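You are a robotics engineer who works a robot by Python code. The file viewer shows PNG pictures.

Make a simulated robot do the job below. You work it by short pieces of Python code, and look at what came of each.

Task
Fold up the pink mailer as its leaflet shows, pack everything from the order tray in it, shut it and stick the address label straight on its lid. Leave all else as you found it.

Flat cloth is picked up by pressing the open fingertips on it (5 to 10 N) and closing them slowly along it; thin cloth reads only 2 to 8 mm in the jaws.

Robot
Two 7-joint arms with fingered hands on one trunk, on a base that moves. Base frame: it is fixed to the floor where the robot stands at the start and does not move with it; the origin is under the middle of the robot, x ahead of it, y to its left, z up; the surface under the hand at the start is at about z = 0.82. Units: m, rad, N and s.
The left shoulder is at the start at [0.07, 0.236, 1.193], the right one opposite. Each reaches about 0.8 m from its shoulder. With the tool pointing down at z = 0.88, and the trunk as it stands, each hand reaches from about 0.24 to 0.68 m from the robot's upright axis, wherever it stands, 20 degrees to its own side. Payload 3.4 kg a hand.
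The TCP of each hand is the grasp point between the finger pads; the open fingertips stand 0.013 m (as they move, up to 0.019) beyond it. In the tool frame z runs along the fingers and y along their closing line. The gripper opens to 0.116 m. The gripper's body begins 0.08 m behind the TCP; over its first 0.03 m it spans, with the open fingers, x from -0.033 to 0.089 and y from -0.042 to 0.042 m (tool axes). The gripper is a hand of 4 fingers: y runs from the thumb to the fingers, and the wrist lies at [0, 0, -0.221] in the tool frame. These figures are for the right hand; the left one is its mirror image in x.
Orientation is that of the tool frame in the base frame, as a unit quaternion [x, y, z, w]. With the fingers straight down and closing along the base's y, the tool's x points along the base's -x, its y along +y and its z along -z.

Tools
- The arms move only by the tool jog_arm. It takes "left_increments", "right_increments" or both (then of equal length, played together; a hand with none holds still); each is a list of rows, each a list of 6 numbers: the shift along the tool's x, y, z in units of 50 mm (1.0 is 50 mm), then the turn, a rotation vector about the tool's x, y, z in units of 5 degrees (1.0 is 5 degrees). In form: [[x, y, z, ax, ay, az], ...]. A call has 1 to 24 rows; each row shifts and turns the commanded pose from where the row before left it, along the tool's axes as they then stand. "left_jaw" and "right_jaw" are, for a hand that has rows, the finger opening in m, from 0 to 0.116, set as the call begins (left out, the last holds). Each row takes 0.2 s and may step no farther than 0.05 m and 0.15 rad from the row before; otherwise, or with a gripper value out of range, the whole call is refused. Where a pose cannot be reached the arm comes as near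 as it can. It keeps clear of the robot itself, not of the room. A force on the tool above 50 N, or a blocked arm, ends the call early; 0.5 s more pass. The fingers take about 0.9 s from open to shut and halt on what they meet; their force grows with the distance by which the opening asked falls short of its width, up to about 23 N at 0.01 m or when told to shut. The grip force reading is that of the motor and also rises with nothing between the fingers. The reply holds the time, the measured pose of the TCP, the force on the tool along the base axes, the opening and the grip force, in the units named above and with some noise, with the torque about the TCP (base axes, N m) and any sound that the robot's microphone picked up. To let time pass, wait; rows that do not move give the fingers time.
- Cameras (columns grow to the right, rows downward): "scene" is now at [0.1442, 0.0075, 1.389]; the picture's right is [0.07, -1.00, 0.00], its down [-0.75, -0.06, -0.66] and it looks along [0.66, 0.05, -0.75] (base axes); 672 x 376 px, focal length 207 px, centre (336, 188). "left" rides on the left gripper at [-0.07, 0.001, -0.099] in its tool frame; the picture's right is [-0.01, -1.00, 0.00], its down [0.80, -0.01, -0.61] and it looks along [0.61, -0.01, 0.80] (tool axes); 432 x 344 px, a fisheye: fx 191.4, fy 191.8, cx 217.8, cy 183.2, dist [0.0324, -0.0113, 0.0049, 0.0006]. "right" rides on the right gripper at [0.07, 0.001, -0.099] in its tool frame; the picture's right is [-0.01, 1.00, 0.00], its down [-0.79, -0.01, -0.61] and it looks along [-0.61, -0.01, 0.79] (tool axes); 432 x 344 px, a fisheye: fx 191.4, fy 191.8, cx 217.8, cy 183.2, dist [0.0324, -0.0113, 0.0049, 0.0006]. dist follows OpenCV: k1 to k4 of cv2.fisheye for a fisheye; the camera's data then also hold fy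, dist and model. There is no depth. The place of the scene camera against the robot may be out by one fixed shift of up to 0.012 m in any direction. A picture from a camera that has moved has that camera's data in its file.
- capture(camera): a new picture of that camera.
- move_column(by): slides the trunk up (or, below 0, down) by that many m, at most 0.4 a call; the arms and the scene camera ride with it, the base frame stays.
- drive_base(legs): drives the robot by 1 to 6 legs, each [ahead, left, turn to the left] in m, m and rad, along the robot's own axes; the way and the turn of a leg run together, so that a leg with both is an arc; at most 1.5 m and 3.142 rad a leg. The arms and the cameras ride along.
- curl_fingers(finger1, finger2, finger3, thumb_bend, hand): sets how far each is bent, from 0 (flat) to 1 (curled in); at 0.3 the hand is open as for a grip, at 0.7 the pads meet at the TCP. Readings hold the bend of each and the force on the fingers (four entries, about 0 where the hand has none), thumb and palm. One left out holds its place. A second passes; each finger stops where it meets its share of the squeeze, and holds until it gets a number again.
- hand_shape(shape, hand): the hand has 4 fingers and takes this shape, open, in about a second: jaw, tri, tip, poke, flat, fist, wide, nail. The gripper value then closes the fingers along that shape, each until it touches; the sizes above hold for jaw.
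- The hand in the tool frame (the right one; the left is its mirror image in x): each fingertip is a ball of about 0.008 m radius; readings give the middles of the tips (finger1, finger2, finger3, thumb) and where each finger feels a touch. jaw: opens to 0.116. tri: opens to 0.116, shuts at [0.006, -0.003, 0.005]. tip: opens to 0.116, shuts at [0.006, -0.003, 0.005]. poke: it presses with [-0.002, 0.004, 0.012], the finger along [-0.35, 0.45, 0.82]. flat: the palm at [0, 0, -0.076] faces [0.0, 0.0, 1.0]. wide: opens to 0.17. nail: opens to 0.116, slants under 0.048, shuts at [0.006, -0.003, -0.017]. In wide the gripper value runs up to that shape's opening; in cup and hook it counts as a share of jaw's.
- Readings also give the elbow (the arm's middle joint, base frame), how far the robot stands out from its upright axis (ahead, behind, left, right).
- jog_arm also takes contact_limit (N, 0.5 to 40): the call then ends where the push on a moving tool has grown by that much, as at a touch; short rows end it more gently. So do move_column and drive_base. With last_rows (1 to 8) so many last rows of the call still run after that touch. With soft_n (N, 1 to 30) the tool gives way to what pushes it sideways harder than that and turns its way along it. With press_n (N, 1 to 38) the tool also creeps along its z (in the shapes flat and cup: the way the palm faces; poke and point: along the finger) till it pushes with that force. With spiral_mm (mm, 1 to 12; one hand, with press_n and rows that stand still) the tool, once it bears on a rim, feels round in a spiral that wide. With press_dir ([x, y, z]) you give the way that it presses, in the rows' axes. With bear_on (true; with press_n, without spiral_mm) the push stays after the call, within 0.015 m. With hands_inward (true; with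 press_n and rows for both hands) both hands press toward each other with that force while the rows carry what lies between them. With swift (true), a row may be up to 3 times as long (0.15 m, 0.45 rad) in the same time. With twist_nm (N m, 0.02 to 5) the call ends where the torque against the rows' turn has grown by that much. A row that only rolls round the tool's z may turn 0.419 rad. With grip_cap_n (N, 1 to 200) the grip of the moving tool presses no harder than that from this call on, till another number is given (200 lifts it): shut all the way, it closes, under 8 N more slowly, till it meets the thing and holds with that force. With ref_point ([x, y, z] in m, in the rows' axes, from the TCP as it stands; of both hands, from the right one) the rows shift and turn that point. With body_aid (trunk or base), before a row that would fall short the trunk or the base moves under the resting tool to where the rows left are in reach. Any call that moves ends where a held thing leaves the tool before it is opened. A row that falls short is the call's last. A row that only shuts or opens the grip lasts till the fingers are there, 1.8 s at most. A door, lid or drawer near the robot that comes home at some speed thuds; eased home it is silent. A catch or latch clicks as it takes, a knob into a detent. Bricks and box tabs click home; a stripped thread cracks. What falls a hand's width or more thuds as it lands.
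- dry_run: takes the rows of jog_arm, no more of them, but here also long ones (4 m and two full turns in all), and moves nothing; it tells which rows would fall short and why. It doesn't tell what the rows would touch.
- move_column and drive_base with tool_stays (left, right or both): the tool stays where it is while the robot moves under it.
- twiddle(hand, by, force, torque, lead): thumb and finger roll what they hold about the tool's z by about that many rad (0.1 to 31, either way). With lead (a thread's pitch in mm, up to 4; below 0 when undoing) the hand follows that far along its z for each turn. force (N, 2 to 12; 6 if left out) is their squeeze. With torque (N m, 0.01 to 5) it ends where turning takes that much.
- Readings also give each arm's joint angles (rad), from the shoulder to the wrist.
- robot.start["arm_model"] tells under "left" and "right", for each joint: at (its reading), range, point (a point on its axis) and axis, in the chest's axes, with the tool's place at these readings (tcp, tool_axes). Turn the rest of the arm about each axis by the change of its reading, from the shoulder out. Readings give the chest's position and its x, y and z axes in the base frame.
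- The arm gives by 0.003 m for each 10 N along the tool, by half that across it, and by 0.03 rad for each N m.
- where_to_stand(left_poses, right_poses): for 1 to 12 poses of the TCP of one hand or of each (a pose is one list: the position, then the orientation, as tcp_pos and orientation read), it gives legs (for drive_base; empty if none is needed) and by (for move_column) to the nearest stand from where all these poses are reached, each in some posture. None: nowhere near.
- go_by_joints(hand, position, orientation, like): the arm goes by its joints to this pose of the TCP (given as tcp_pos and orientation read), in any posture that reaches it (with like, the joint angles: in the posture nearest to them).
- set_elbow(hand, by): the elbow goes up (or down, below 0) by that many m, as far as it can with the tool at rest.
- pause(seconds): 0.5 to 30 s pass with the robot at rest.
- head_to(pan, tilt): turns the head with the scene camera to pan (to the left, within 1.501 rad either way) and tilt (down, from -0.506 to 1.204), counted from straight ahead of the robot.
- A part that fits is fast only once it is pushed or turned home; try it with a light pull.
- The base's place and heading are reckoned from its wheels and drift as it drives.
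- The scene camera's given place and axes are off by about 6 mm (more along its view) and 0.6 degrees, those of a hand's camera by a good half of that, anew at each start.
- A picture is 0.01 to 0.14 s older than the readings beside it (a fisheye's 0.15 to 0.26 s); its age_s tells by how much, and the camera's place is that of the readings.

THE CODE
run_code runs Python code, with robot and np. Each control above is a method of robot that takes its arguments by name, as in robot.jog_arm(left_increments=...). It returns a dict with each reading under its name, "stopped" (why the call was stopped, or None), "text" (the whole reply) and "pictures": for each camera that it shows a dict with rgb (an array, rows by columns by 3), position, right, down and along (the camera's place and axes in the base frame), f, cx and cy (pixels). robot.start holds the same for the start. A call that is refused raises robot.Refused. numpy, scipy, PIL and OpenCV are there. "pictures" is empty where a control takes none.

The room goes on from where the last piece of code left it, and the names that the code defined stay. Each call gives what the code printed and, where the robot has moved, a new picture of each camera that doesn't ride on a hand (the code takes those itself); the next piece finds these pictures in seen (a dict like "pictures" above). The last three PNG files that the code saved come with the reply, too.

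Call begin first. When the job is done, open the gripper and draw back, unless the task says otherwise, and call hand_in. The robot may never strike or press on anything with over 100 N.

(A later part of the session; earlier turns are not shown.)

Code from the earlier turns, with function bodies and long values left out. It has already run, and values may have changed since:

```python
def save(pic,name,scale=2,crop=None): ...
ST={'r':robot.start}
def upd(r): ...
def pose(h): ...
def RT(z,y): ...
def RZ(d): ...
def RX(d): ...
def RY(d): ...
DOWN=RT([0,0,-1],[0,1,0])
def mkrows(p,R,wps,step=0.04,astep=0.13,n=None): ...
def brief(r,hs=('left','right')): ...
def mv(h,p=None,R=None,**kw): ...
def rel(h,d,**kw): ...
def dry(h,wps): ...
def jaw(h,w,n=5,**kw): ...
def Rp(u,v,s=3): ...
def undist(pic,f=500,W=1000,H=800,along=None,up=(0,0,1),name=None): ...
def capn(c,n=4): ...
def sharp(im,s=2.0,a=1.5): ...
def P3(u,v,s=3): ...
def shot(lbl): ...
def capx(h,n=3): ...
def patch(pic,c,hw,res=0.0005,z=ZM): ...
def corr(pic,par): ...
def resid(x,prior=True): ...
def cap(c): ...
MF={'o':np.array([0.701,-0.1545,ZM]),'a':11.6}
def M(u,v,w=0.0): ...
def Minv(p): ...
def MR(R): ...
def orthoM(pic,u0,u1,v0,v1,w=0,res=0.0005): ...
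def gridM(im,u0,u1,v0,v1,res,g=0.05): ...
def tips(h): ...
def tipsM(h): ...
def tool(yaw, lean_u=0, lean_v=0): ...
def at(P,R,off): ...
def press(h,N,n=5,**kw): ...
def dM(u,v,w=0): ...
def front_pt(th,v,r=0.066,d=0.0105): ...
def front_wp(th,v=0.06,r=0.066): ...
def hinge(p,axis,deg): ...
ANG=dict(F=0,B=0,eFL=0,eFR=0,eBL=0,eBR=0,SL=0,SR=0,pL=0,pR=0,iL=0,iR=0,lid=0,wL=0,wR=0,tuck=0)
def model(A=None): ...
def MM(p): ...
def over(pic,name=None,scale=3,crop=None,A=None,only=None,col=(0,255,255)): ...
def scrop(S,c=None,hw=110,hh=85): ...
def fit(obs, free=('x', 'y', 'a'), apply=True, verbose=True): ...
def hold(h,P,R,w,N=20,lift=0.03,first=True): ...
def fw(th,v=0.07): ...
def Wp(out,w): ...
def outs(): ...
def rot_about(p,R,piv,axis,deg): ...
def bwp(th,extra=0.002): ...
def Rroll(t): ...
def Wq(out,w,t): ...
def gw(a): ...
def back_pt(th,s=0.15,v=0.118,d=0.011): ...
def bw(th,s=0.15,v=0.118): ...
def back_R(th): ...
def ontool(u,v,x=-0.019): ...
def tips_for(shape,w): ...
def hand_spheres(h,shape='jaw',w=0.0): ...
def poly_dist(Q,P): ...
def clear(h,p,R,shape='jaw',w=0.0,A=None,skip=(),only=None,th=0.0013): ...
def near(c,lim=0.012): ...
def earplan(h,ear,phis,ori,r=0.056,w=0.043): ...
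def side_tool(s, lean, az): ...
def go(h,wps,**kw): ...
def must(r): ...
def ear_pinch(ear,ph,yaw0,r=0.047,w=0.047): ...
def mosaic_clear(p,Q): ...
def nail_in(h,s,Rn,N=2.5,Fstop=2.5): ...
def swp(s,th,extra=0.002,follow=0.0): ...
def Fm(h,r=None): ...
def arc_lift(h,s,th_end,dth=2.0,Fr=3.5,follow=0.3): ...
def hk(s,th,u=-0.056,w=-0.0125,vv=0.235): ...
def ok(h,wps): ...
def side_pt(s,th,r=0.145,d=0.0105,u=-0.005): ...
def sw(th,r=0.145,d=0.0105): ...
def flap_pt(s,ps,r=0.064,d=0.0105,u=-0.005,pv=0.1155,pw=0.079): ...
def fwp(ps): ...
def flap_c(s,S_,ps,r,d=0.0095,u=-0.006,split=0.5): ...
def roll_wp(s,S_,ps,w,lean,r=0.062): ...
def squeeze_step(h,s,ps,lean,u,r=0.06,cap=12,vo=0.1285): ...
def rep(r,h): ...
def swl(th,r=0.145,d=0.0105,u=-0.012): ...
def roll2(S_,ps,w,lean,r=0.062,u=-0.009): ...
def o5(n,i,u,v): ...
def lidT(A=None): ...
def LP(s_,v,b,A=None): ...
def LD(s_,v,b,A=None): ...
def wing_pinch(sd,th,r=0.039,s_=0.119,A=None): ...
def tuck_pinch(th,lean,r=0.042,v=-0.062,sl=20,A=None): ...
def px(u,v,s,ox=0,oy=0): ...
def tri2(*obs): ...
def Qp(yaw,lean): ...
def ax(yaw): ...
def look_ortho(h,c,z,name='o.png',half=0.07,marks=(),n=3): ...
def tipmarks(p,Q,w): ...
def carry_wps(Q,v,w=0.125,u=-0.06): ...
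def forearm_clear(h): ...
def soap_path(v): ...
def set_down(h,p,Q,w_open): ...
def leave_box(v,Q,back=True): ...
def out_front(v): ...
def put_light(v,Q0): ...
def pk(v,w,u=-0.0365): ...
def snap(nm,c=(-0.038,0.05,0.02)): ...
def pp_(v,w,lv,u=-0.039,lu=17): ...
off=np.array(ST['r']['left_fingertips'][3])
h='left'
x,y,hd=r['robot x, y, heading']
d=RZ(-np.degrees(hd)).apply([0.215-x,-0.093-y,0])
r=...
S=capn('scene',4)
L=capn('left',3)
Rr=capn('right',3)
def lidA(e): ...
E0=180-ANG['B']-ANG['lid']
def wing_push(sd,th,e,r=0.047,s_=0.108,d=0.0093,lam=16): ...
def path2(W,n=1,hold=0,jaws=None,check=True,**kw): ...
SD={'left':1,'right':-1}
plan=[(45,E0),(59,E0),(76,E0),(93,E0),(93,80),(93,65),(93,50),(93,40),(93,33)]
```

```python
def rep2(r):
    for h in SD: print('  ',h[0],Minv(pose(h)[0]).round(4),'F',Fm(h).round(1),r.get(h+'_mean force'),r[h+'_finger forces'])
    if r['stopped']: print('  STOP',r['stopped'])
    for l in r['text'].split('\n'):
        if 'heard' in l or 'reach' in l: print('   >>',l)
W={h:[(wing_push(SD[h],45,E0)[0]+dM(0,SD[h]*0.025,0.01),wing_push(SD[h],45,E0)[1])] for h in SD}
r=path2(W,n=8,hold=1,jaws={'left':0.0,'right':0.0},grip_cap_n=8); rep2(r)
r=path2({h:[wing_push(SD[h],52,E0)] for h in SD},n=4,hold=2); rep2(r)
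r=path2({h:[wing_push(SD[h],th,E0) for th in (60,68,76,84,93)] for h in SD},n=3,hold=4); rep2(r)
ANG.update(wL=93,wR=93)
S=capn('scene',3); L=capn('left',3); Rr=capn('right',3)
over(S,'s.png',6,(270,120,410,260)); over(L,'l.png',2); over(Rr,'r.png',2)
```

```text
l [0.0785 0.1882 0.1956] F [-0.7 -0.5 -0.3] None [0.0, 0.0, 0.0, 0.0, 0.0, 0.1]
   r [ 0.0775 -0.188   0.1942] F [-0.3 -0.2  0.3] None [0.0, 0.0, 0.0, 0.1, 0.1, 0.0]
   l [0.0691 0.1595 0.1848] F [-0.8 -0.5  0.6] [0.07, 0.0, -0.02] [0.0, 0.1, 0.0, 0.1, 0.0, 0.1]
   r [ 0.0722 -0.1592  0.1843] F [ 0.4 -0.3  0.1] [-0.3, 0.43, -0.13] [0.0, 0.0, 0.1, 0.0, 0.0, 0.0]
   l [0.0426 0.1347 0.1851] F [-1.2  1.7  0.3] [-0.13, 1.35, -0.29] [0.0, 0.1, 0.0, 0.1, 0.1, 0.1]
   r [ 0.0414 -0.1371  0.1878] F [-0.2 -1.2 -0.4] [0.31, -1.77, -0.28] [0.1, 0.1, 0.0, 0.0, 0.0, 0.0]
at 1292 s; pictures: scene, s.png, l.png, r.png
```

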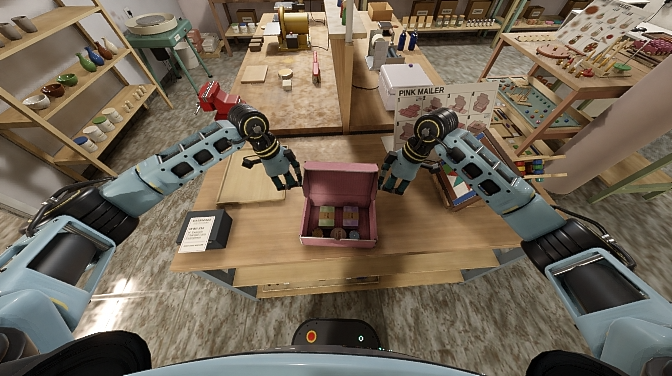

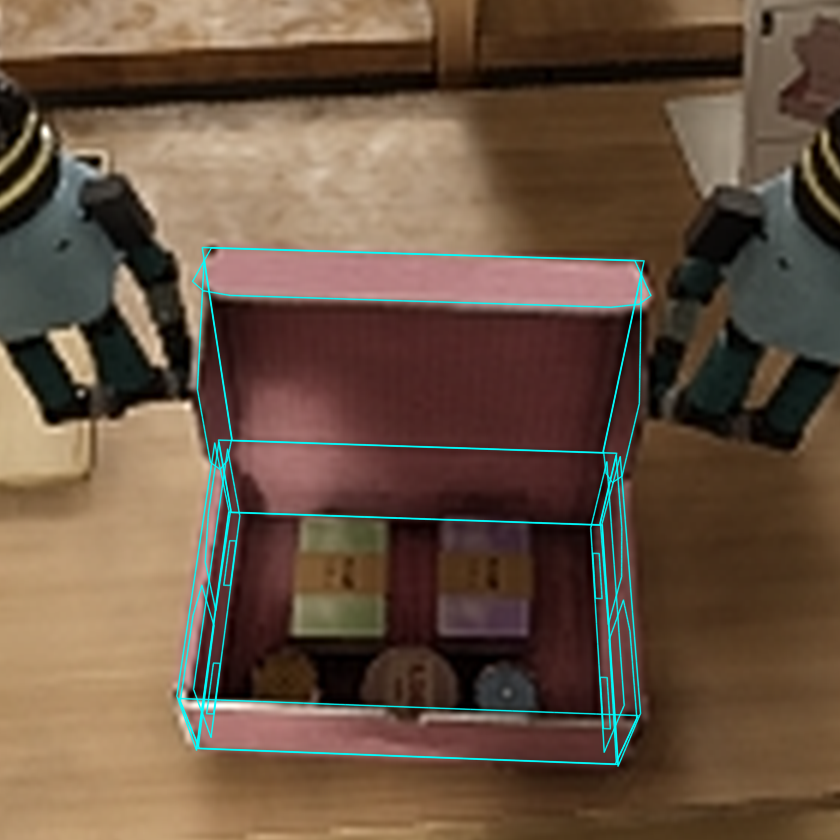

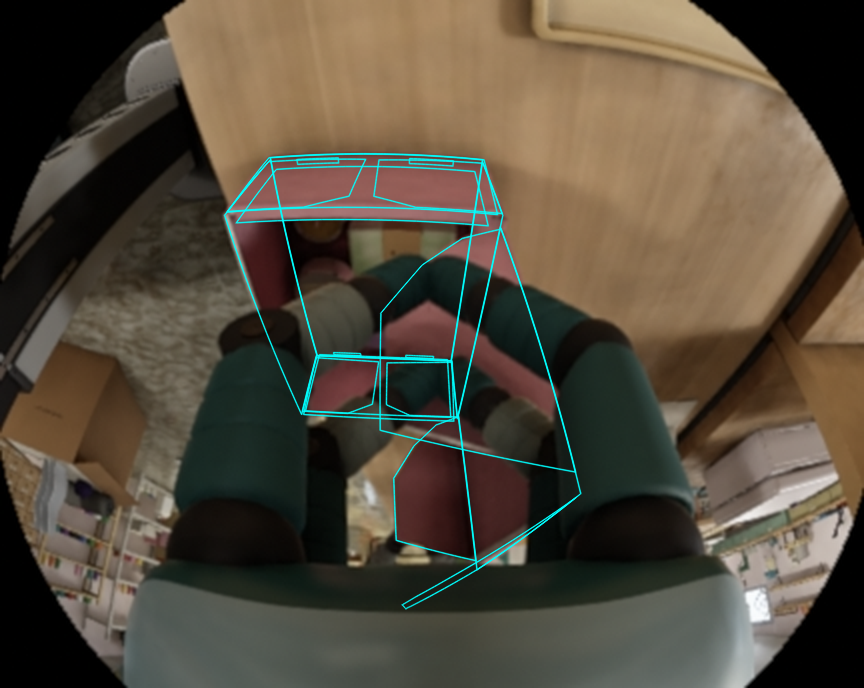

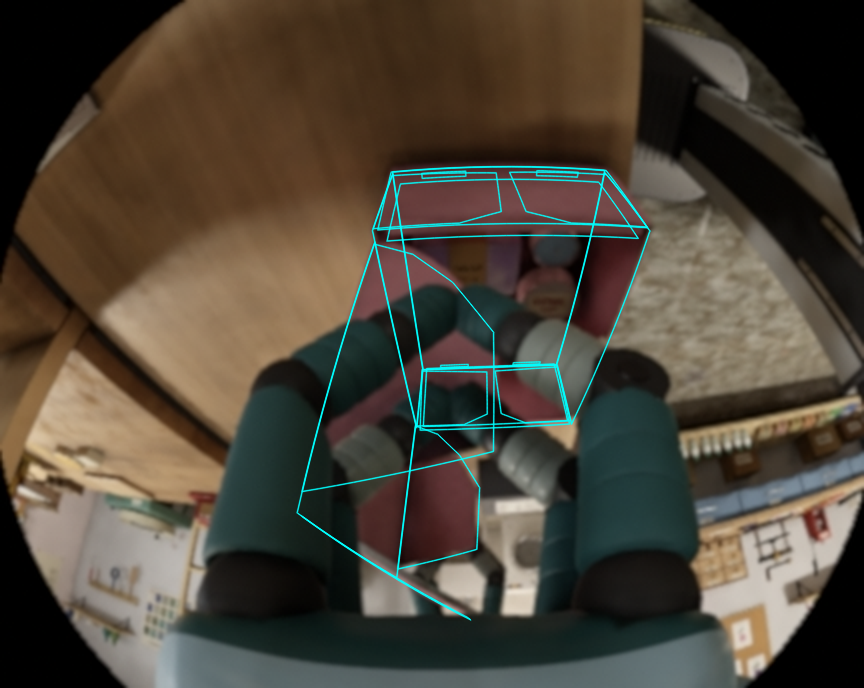

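```python
TH=97.5
r=path2({h:[wing_push(SD[h],TH,E0)] for h in SD},n=3,hold=2); rep2(r)
r=path2({h:[wing_push(SD[h],TH,e) for e in (90,85,80)] for h in SD},n=3,hold=4); rep2(r)
ANG.update(wL=93,wR=93,**lidA(80))
S=capn('scene',4); L=capn('left',3); Rr=capn('right',3)
save(S,'s0.png',8,(285,140,395,255)); over(S,'s.png',8,(285,140,395,255)); over(L,'l.png',2)
```

```text
l [0.04   0.1314 0.1873] F [ 0.4  1.8 -0.8] [0.37, 1.26, 0.1] [0.1, 0.0, 0.1, 0.0, 0.0, 0.0]
   r [ 0.0398 -0.1303  0.1848] F [-0.6 -1.6  0.8] [-0.33, -1.72, 0.91] [0.1, 0.1, 0.0, 0.0, 0.0, 0.0]
   l [0.0127 0.1314 0.1723] F [0.1 1.  0.4] [0.6, 0.51, 0.22] [0.1, 0.0, 0.1, 0.1, 0.0, 0.0]
   r [ 0.013  -0.1299  0.1719] F [ 0.2 -0.6  0.8] [0.17, -0.95, 0.17] [0.0, 0.0, 0.0, 0.0, 0.0, 0.0]
at 1296 s; pictures: scene, s0.png, s.png, l.png
```

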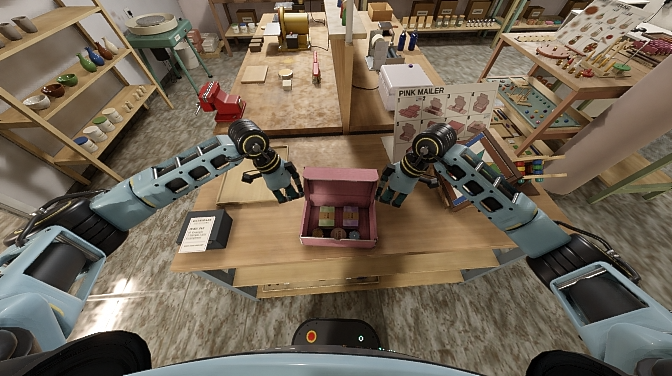

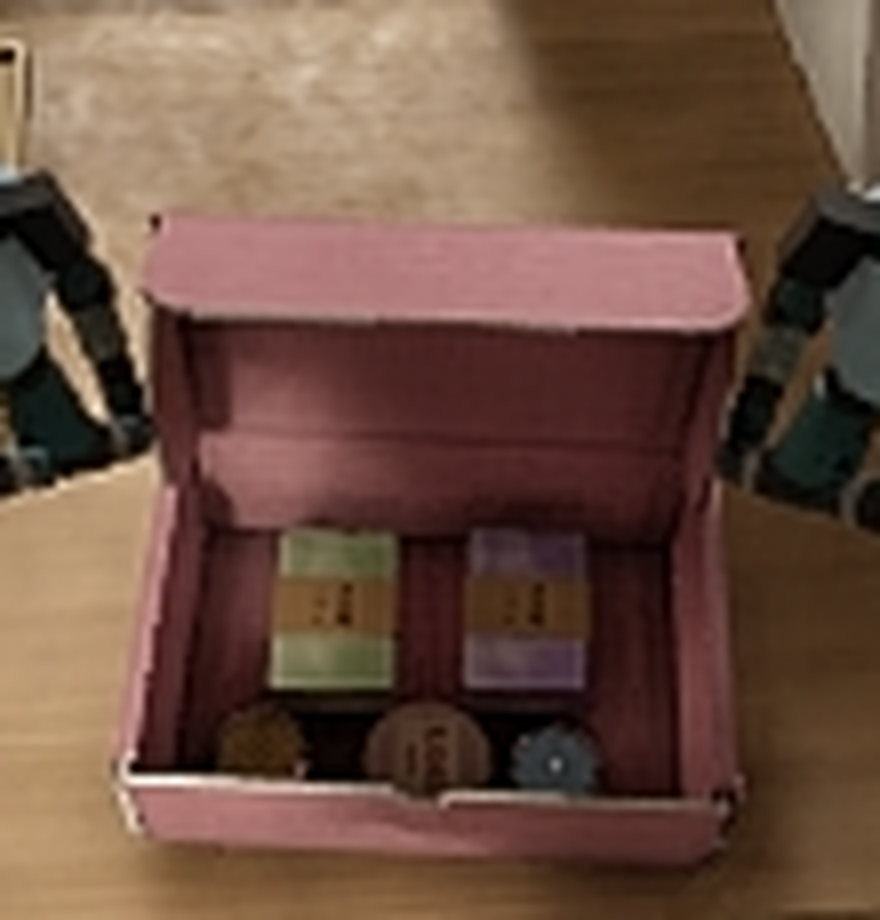

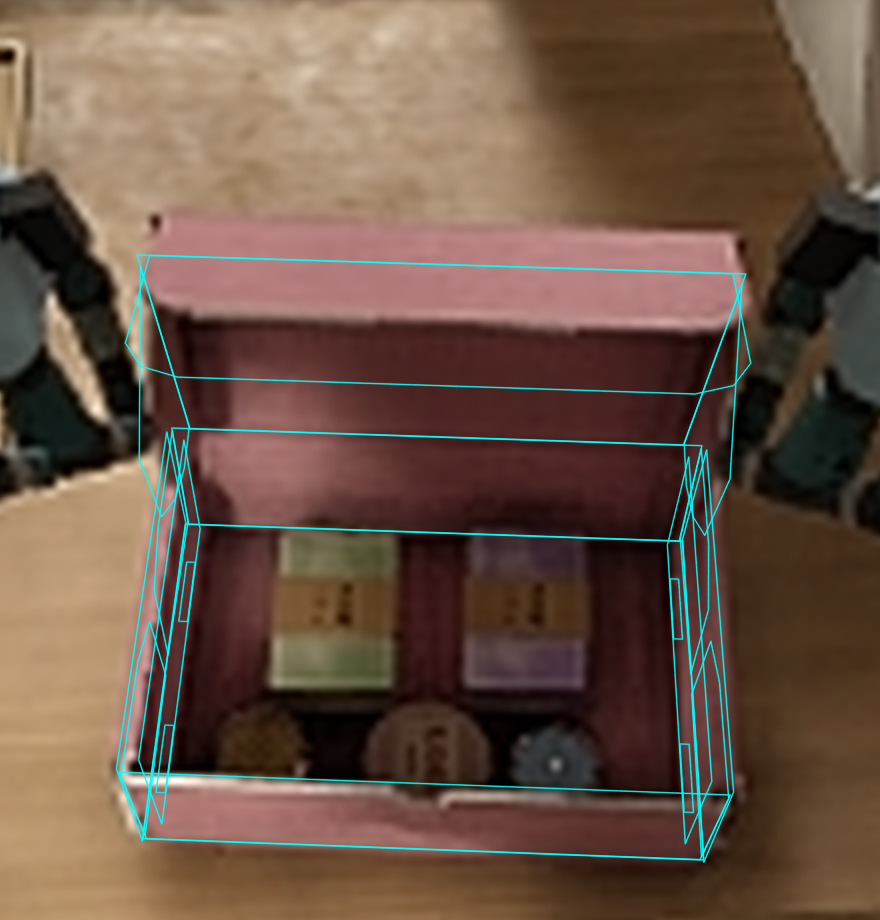

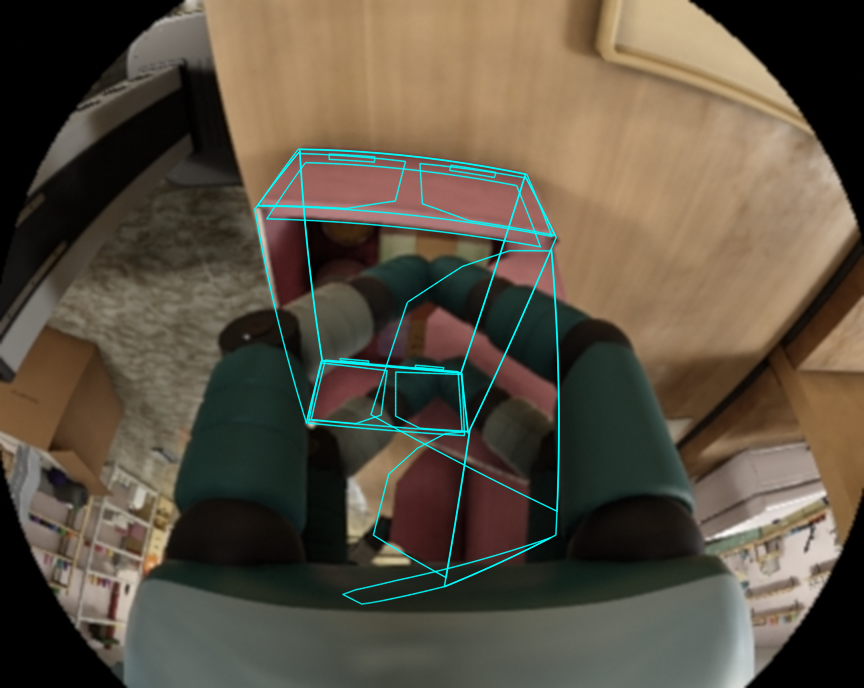

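```python
r=path2({h:[wing_push(SD[h],TH-2,e) for e in (86,91)] for h in SD},n=3,hold=1); rep2(r)
r=path2({h:[wing_push(SD[h],th,91) for th in (80,65,50)] for h in SD},n=3,hold=1)
r=path2({h:[(pose(h)[0]+dM(-0.005,SD[h]*0.03,0.005),None)] for h in SD},n=3,hold=4,jaws={'left':0.042,'right':0.042},grip_cap_n=200); rep2(r)
ANG.update(wL=60,wR=60,**lidA(93))
WJ=0.042
def corner(sd,th,e,rho=0,kap=18,lam=12,sF=0.113,gap=0.0093,dv=0.0):
    A=lidA(e)
    # lid axes: s (up the lid), v, b (inner normal)
    k,l,ro=np.radians([kap,lam,rho])
    sv=np.array([np.cos(ro),0,-np.sin(ro)]); bv=np.array([np.sin(ro),0,np.cos(ro)]); vv=np.array([0,sd*1.,0])
    y=bv*np.cos(k)+vv*np.sin(k); out=vv*np.cos(k)-bv*np.sin(k); z=-sv*np.cos(l)-out*np.sin(l)
    Q=RT(LD(*z,A),LD(*y,A)); D=WJ+0.016
    bF=-gap+D*y[2]; t=np.radians(th)
    vF=0.1085+bF/np.tan(t)+0.0093/np.sin(t)+dv
    return (at(LP(sF,sd*vF,bF,A),Q,[sd*0.019,D/2,0.005]),Q)
plan2=[(60,93,0,0.014,0.025),(60,93,0,0.013,0.004),(78,93,0,0.012,0),(95,93,0,0.011,0),(95,84,0,.0093,0),(95,75,2,.0093,0),(95,65,10,.0093,0),(95,55,18,.0093,0),(95,45,26,.0093,0),(95,36,33,.0093,0)]
def cq(sd,q): return corner(sd,q[0],q[1],q[2],gap=q[3],dv=q[4])
for q in plan2:
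    A={**lidA(q[1]),'wL':q[0],'wR':q[0]}; p,Q=cq(1,q)
    print(q,Minv(p).round(3),'R tip v %.3f'%Minv(p+Q.apply([0.019,-0.029,0.005]))[1],list(clear('left',p,Q,'jaw',WJ,A=A).items())[:4])
print(robot.dry_run(**{h+'_increments':mkrows(*pose(h),[cq(SD[h],q) for q in plan2],step=10,astep=10) for h in SD})['text'][:200])
S=capn('scene',4); over(S,'s.png',8,(285,140,395,255));
```

```text
l [0.0343 0.1322 0.1828] F [ 0.1  0.6 -0.4] None [0.0, 0.0, 0.0, 0.0, 0.0, 0.0]
   r [ 0.0338 -0.1327  0.184 ] F [ 0.2 -0.3  0.4] None [0.0, 0.0, 0.0, 0.1, 0.0, 0.0]
   l [0.0608 0.1906 0.1888] F [-0.3 -0.4  0.2] [-0.28, 0.09, 0.17] [0.0, 0.0, 0.1, 0.0, 0.0, 0.0]
   r [ 0.0624 -0.1908  0.1887] F [ 0.1 -0.3 -0.3] [-0.21, -0.03, -0.12] [0.1, 0.1, 0.0, 0.0, 0.0, 0.0]
(60, 93, 0, 0.014, 0.025) [0.08  0.178 0.189] R tip v 0.150 [('wL', (0.0217, 'tip')), ('lid', (0.0346, 'tip')), ('tuck', (0.0451, 'dist')), ('SL', (0.1076, 'tip'))]
(60, 93, 0, 0.013, 0.004) [0.079 0.157 0.189] R tip v 0.130 [('wL', (0.0035, 'tip')), ('lid', (0.0155, 'tip')), ('tuck', (0.0288, 'dist')), ('SL', (0.1036, 'tip'))]
(78, 93, 0, 0.012, 0) [0.078 0.137 0.189] R tip v 0.109 [('wL', (-0.0, 'tip')), ('lid', (0.0027, 'tip')), ('tuck', (0.0182, 'dist')), ('SL', (0.1006, 'tip'))]
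(95, 93, 0, 0.011, 0) [0.077 0.124 0.189] R tip v 0.096 [('wL', (-0.0, 'tip')), ('lid', (0.0017, 'tip')), ('tuck', (0.0129, 'prox')), ('SL', (0.098, 'tip'))]
(95, 84, 0, 0.0093, 0) [0.057 0.124 0.187] R tip v 0.096 [('lid', (-0.0, 'tip')), ('wL', (-0.0, 'tip')), ('tuck', (0.0128, 'prox')), ('SL', (0.0943, 'tip'))]
(95, 75, 2, 0.0093, 0) [0.041 0.124 0.181] R tip v 0.096 [('lid', (-0.0, 'tip')), ('wL', (-0.0, 'tip')), ('tuck', (0.0128, 'prox')), ('SL', (0.0859, 'tip'))]
(95, 65, 10, 0.0093, 0) [0.025 0.124 0.168] R tip v 0.096 [('lid', (-0.0, 'tip')), ('wL', (-0.0, 'tip')), ('tuck', (0.0122, 'prox')), ('iL', (0.072, 'tip'))]
(95, 55, 18, 0.0093, 0) [0.013 0.124 0.153] R tip v 0.096 [('lid', (-0.0, 'tip')), ('wL', (-0.0, 'tip')), ('tuck', (0.0123, 'prox')), ('SL', (0.0565, 'tip'))]
(95, 45, 26, 0.0093, 0) [0.005 0.124 0.138] R tip v 0.096 [('lid', (-0.0, 'tip')), ('wL', (-0.0, 'tip')), ('tuck', (0.0126, 'prox')), ('SL', (0.0401, 'tip'))]
(95, 36, 33, 0.0093, 0) [-0.001  0.124  0.124] R tip v 0.097 [('lid', (-0.0, 'tip')), ('wL', (-0.0, 'tip')), ('tuck', (0.0125, 'prox')), ('SL', (0.0252, 'tip'))]
every row is in reach
left fingertips at the last pose, as now bent (base frame): [[0.661, 0.042, 0.929], [0.646, 0.007, 0.932], [0.697, -0.013, 0.951], [0.711, 0.021, 0.948]]
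right fingertips at the
at 1301 s; pictures: scene, s.png
```

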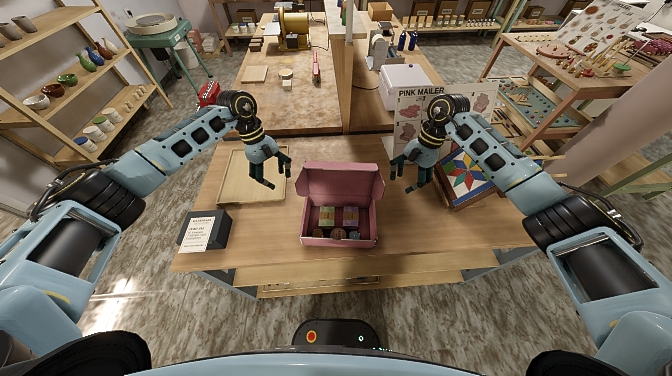

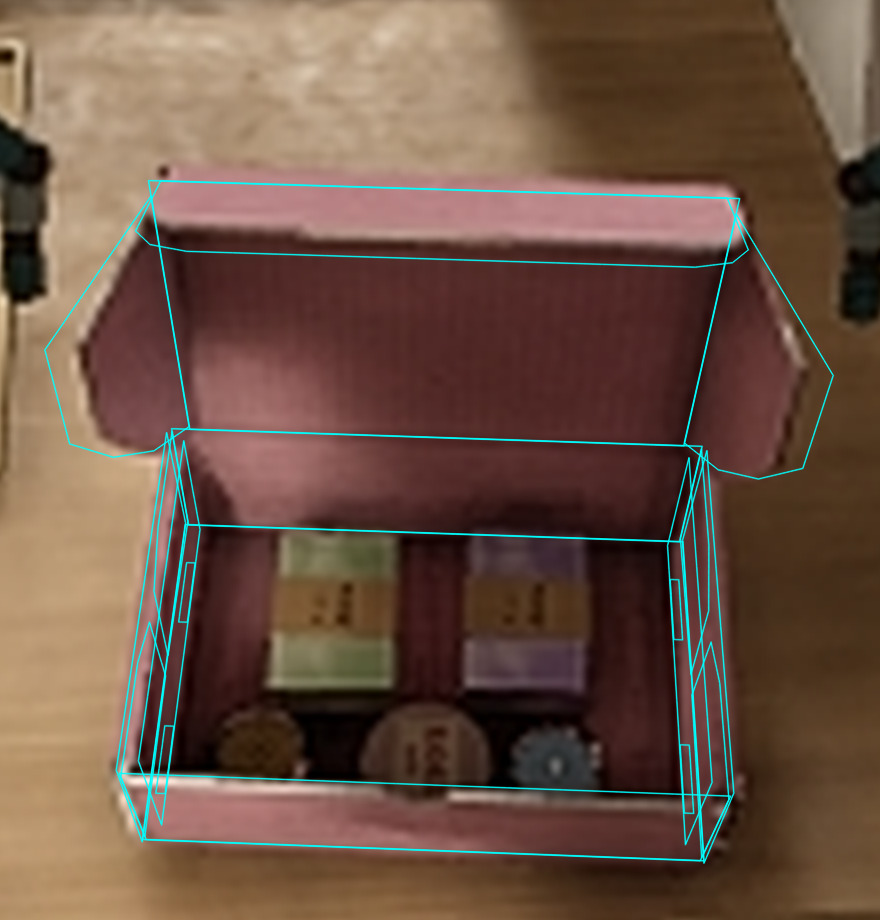

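```python
ANG.update(wL=70,wR=70,**lidA(96))
TH=96
r=path2({h:[cq(SD[h],(66,96,0,0.015,0.028))] for h in SD},n=6,hold=1); rep2(r)
r=path2({h:[cq(SD[h],q) for q in ((66,96,0,0.014,0.004),(80,96,0,0.013,0),(TH,96,0,0.012,0))] for h in SD},n=4,hold=2); rep2(r)
r=path2({h:[cq(SD[h],q) for q in ((TH,90,0,.0093,0),(TH,82,0,.0093,0))] for h in SD},n=4,hold=3); rep2(r)
ANG.update(wL=93,wR=93,**lidA(82))
S=capn('scene',4); L=capn('left',3); Rr=capn('right',3)
over(S,'s.png',8,(285,140,395,255)); over(L,'l.png',2); over(Rr,'r.png',2)
```

```text
l [0.0868 0.1748 0.1891] F [0.4 0.5 0.2] None [0.0, 0.0, 0.1, 0.0, 0.1, 0.0]
   r [ 0.0859 -0.1755  0.1896] F [ 0.4 -0.5  0.5] None [0.0, 0.0, 0.0, 0.1, 0.0, 0.0]
   l [0.0844 0.1236 0.189 ] F [ 0.2  1.7 -1. ] [-0.34, 1.46, -0.64] [0.0, 1.3, 0.0, 0.0, 0.1, 0.1]
   r [ 0.0833 -0.1239  0.1877] F [-0.6 -2.3  1. ] [-0.26, -1.53, 0.85] [0.0, 1.6, 0.0, 0.1, 0.0, 0.1]
   l [0.0524 0.1224 0.1849] F [0.9 1.3 0. ] [0.27, 0.89, 0.3] [0.0, 1.1, 0.2, 0.0, 0.1, 0.0]
   r [ 0.0536 -0.1208  0.1865] F [-0.6 -0.9 -0.3] [0.25, -1.2, 0.47] [0.0, 0.9, 0.0, 0.1, 0.0, 0.0]
at 1308 s; pictures: scene, s.png, l.png, r.png
```

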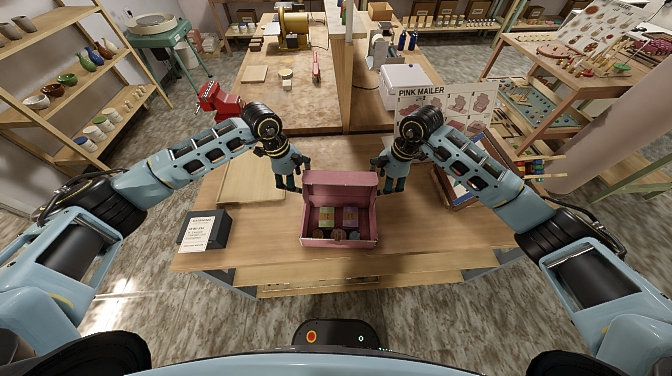

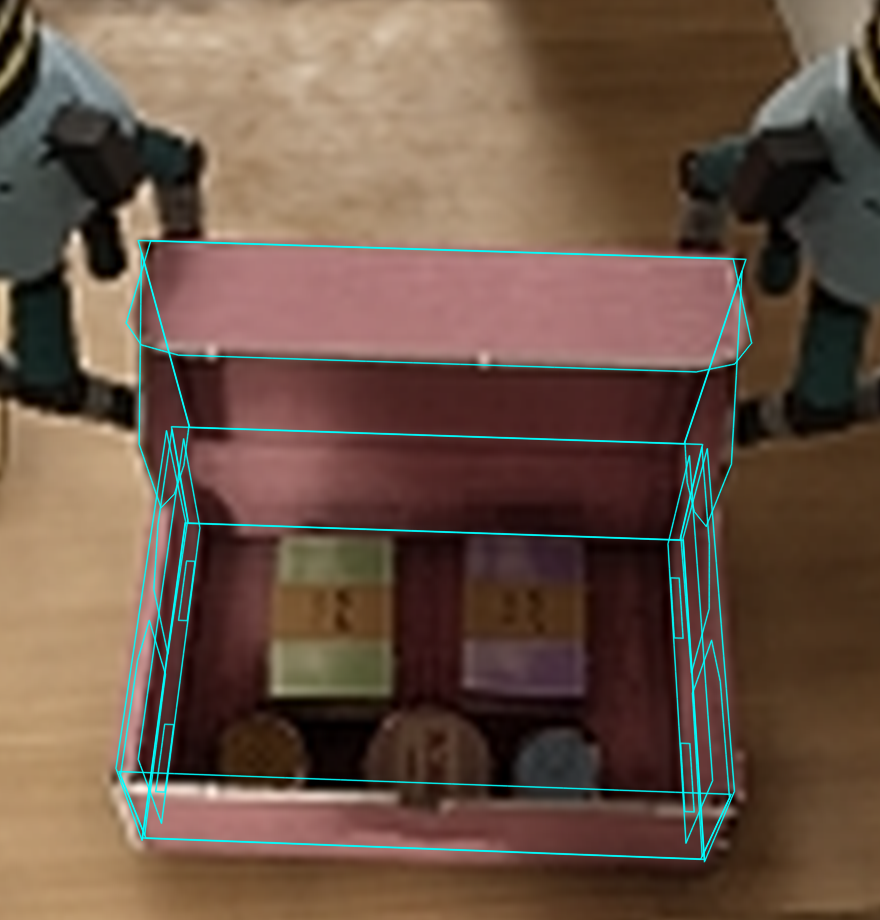

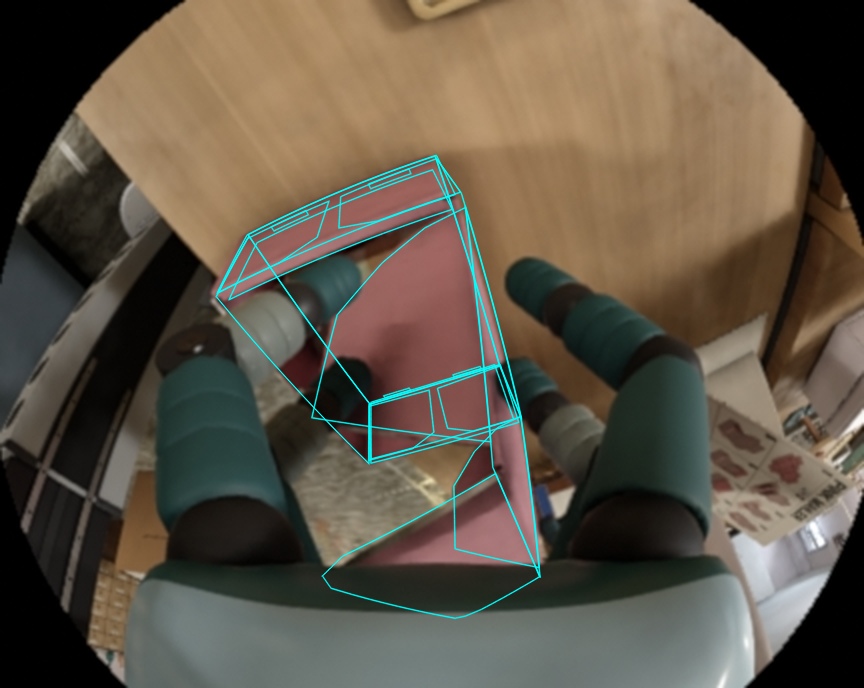

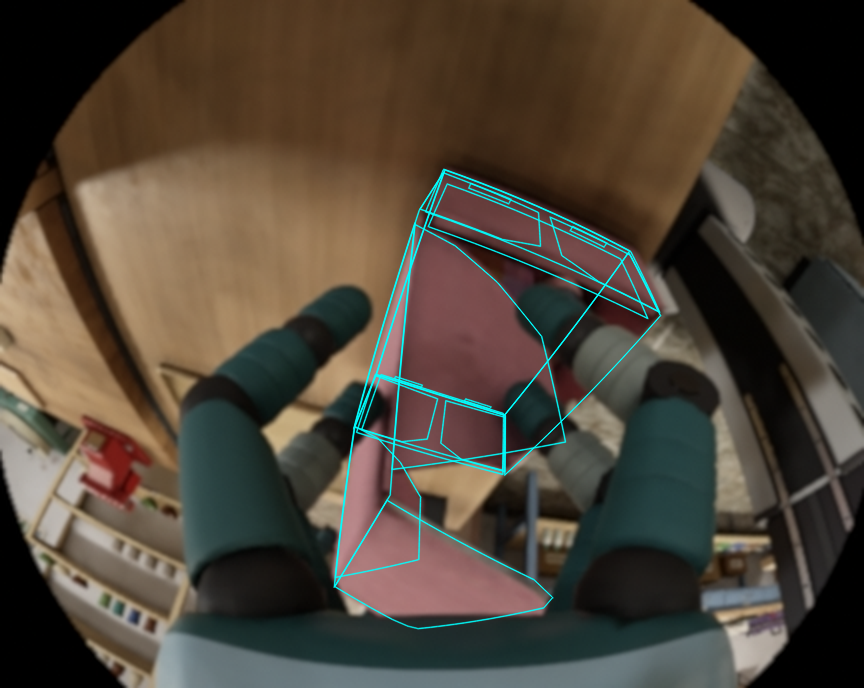

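```python
MF['o']=MF['o']+dM(-0.004,0,0)
r=path2({h:[corner(SD[h],TH,e,ro,sF=sf) for e,ro,sf in ((79,0,0.111),(73,1,0.108),(66,3,0.104))] for h in SD},n=4,hold=2); rep2(r)
ANG.update(**lidA(66))
S=capn('scene',3); L=capn('left',2); Rr=capn('right',2)
over(S,'s.png',8,(285,140,395,255)); save(L,'l.png',3,(110,40,330,260)); save(np.clip(Rr['rgb']*1.5,0,255),'r.png',3,(110,40,330,260))
```

```text
l [0.0294 0.1226 0.1651] F [ 0.8 -0.4  0.7] [0.73, 0.68, 1.29] [0.1, 1.0, 1.1, 0.1, 0.0, 0.1]
   r [ 0.0283 -0.1234  0.1631] F [1.7 0.4 2.6] [0.3, -0.73, 1.87] [0.0, 0.8, 1.3, 0.0, 0.0, 0.1]
at 1311 s; pictures: scene, s.png, l.png, r.png
```

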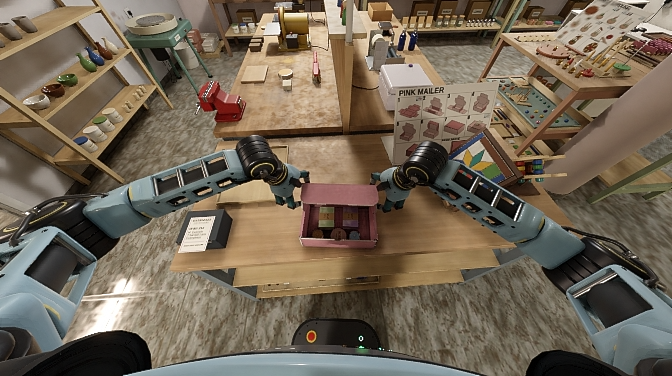

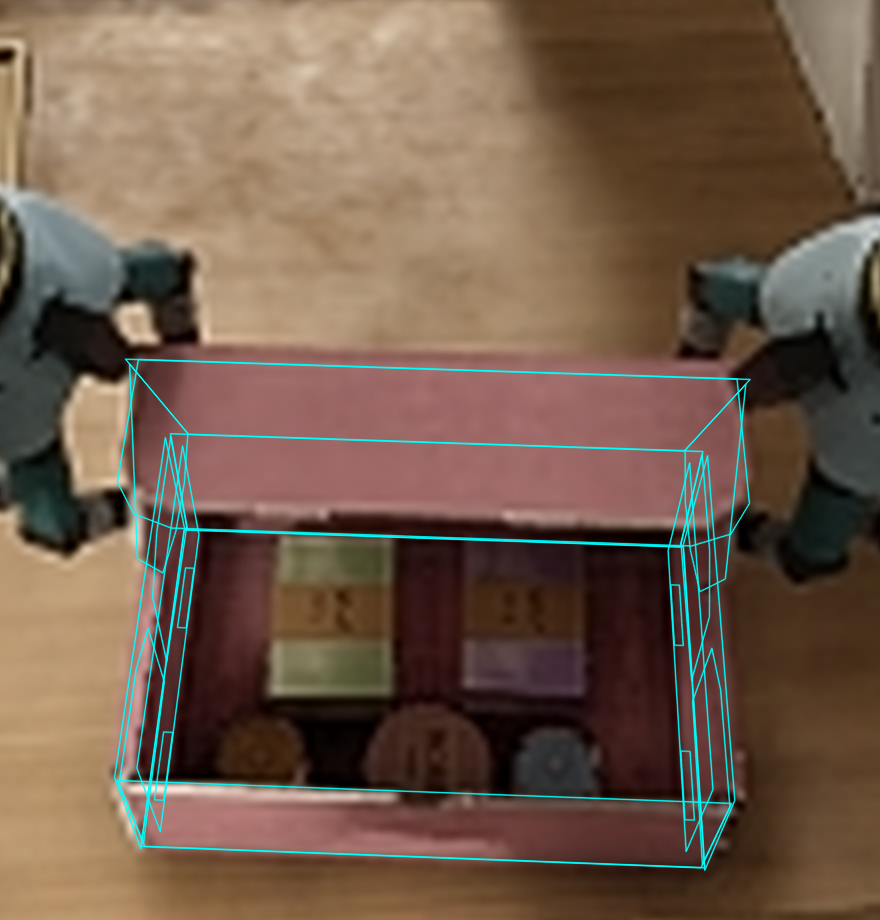

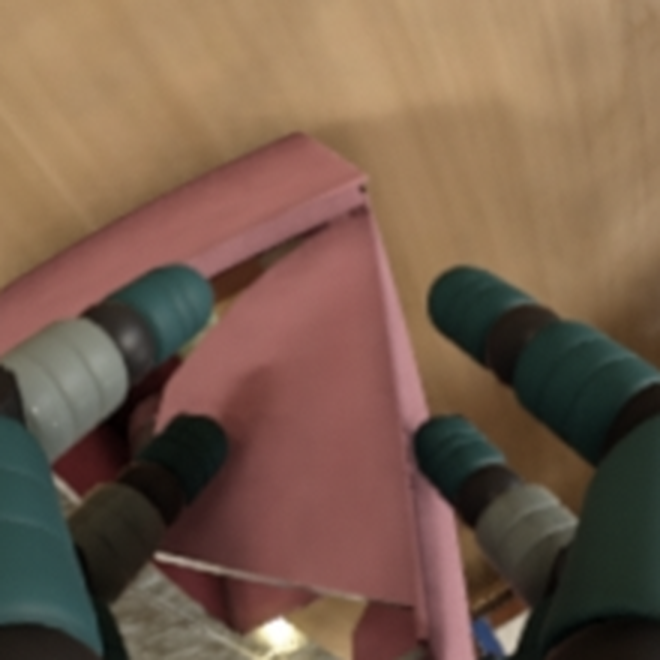

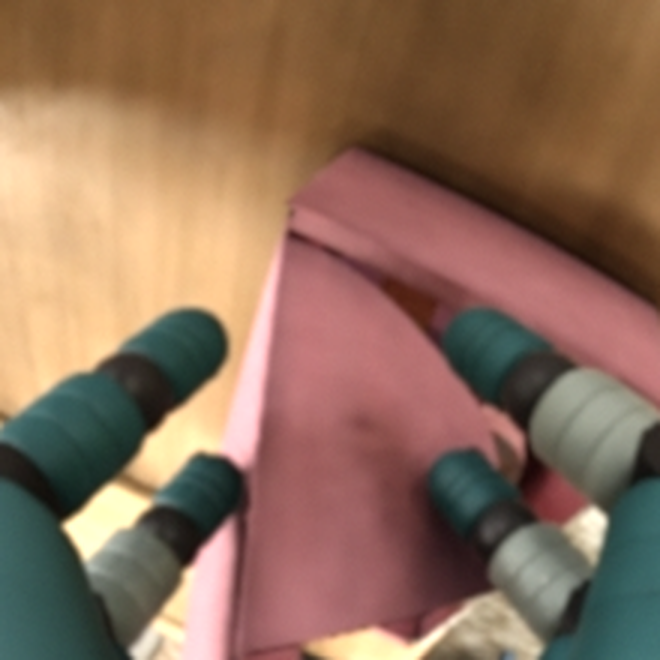

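```python
r=path2({h:[corner(SD[h],th,e,ro,sF=sf) for th,e,ro,sf in ((96,58,8,0.103),(95,50,14,0.103))] for h in SD},n=4,hold=1); rep2(r)
assert max(np.linalg.norm(Fm(h)) for h in SD)<7
r=path2({h:[corner(SD[h],th,e,ro,sF=sf) for th,e,ro,sf in ((94,42,20,0.104),(93,33,26,0.106))] for h in SD},n=4,hold=2); rep2(r)
ANG.update(**lidA(35),wL=90,wR=90)
S=capn('scene',3); L=capn('left',2); Rr=capn('right',2)
over(S,'s.png',8,(285,150,395,265)); over(L,'l.png',2); over(Rr,'r.png',2)
```

```text
l [0.0104 0.1244 0.1412] F [1.1 0.3 1.8] None [0.0, 0.9, 1.9, 0.0, 0.1, 0.0]
   r [ 0.0101 -0.1234  0.1422] F [ 0.5 -1.4  1.3] None [0.0, 0.9, 1.5, 0.0, 0.0, 0.0]
   l [-0.0014  0.1247  0.117 ] F [0.2 1.5 3.9] [0.05, 1.18, 2.55] [0.0, 1.2, 3.4, 0.1, 0.1, 0.1]
   r [ 0.0001 -0.1267  0.1167] F [-0.2 -0.8  0.5] [0.22, -1.13, 1.56] [0.0, 0.7, 1.3, 0.1, 0.0, 0.0]
at 1316 s; pictures: scene, s.png, l.png, r.png
```

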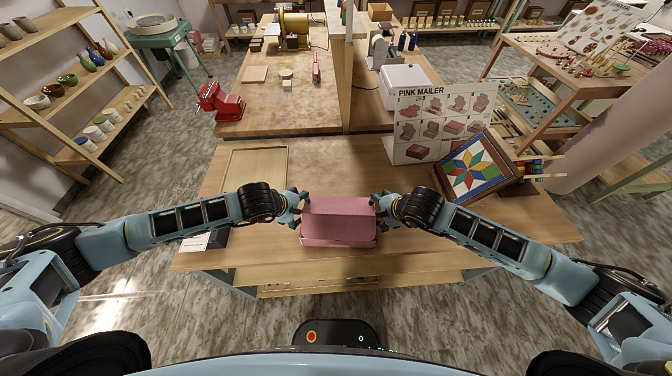

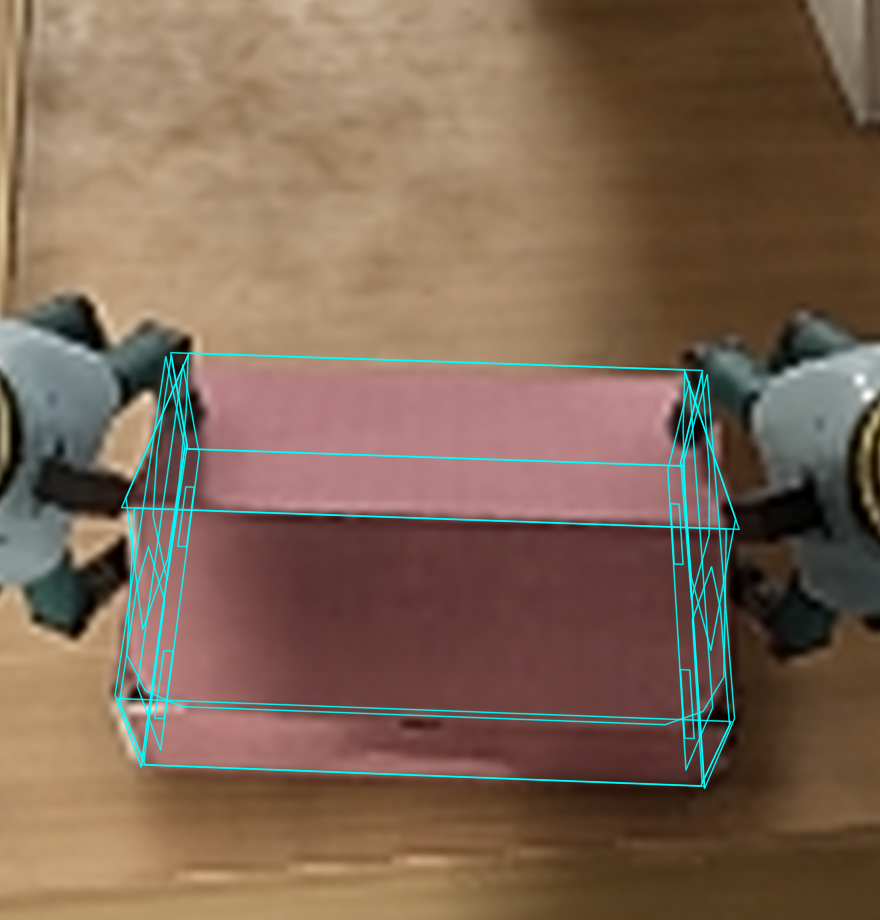

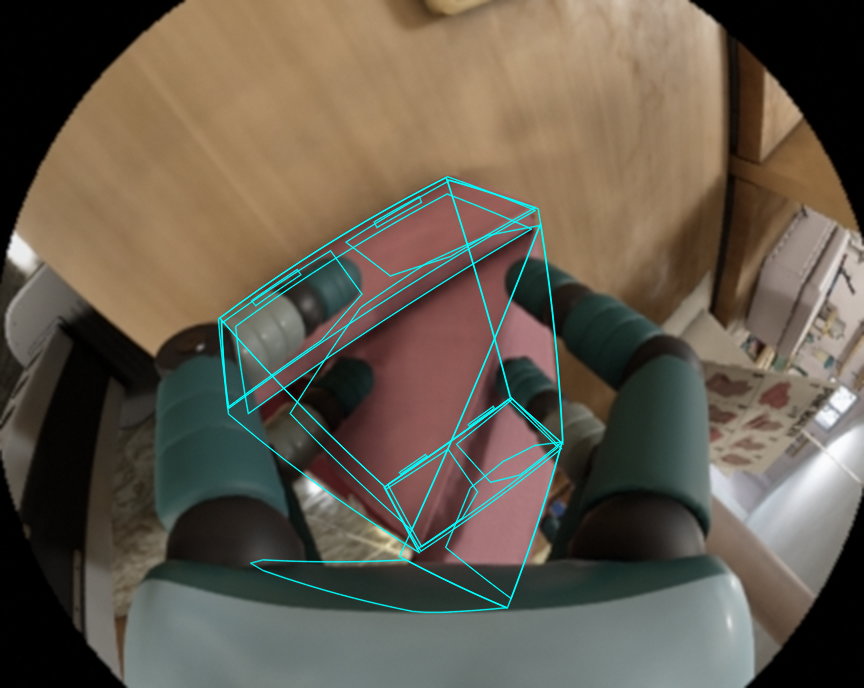

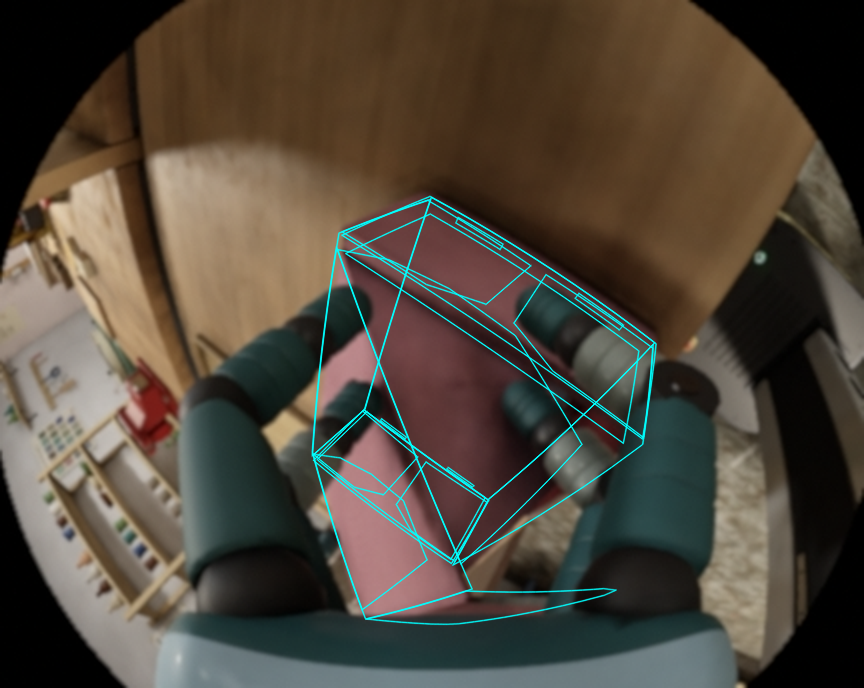

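```python
r=path2({h:[corner(SD[h],90,33,26,sF=0.106,dv=0.004)] for h in SD},n=2,hold=2); rep2(r)
r=upd(robot.pause(seconds=8)); rep2(r)
for e,ro in ((40,21),(47,16),(54,11)):
    r=path2({h:[corner(SD[h],90,e,ro,sF=0.106,dv=0.005)] for h in SD},n=3,hold=3); print(e); rep2(r)
    if max(r[h+'_finger forces'][2] for h in SD)<0.25: break
r=path2({h:[(pose(h)[0]+dM(0.008,SD[h]*0.02,0.008),None),(pose(h)[0]+dM(0.0,SD[h]*0.07,0.03),None)] for h in SD},n=3,hold=2); rep2(r)
ANG.update(**lidA(46))
S=capn('scene',3); L=capn('left',2); Rr=capn('right',2)
over(S,'s.png',8,(285,150,395,265)); over(L,'l.png',3); over(Rr,'r.png',2)
```

```text
l [-0.0004  0.131   0.1162] F [-0.1 -1.9  1.5] [1.14, -0.99, 1.71] [0.0, 0.0, 1.9, 0.1, 0.0, 0.1]
   r [-0.0009 -0.1296  0.1162] F [1.5 1.3 1.7] [0.49, 0.75, 0.79] [0.1, 0.0, 1.4, 0.0, 0.0, 0.0]
   l [-0.0006  0.1312  0.116 ] F [0.5 0.3 1.2] [0.86, -0.7, 1.19] [0.0, 0.1, 1.1, 0.1, 0.0, 0.0]
   r [-0.001  -0.1295  0.116 ] F [0.4 0.  1. ] [1.14, 0.36, 1.09] [0.0, 0.0, 1.0, 0.0, 0.0, 0.0]
40
   l [0.003  0.1325 0.1284] F [-0.1  0.1 -0.7] [-0.36, -0.19, 0.2] [0.0, 0.0, 0.1, 0.1, 0.0, 0.0]
   r [ 0.0022 -0.1342  0.1291] F [ 0.8 -0.4  0.7] [0.33, -0.01, 0.13] [0.0, 0.1, 0.0, 0.0, 0.0, 0.0]
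   l [0.0015 0.2035 0.1589] F [ 0.2  0.9 -0.3] [0.02, -0.19, 0.07] [0.0, 0.0, 0.1, 0.0, 0.0, 0.0]
   r [ 0.0043 -0.2028  0.1591] F [-0.   1.3  0.4] [-0.62, -0.49, 0.09] [0.1, 0.0, 0.0, 0.0, 0.2, 0.0]
at 1328 s; pictures: scene, s.png, l.png, r.png
```

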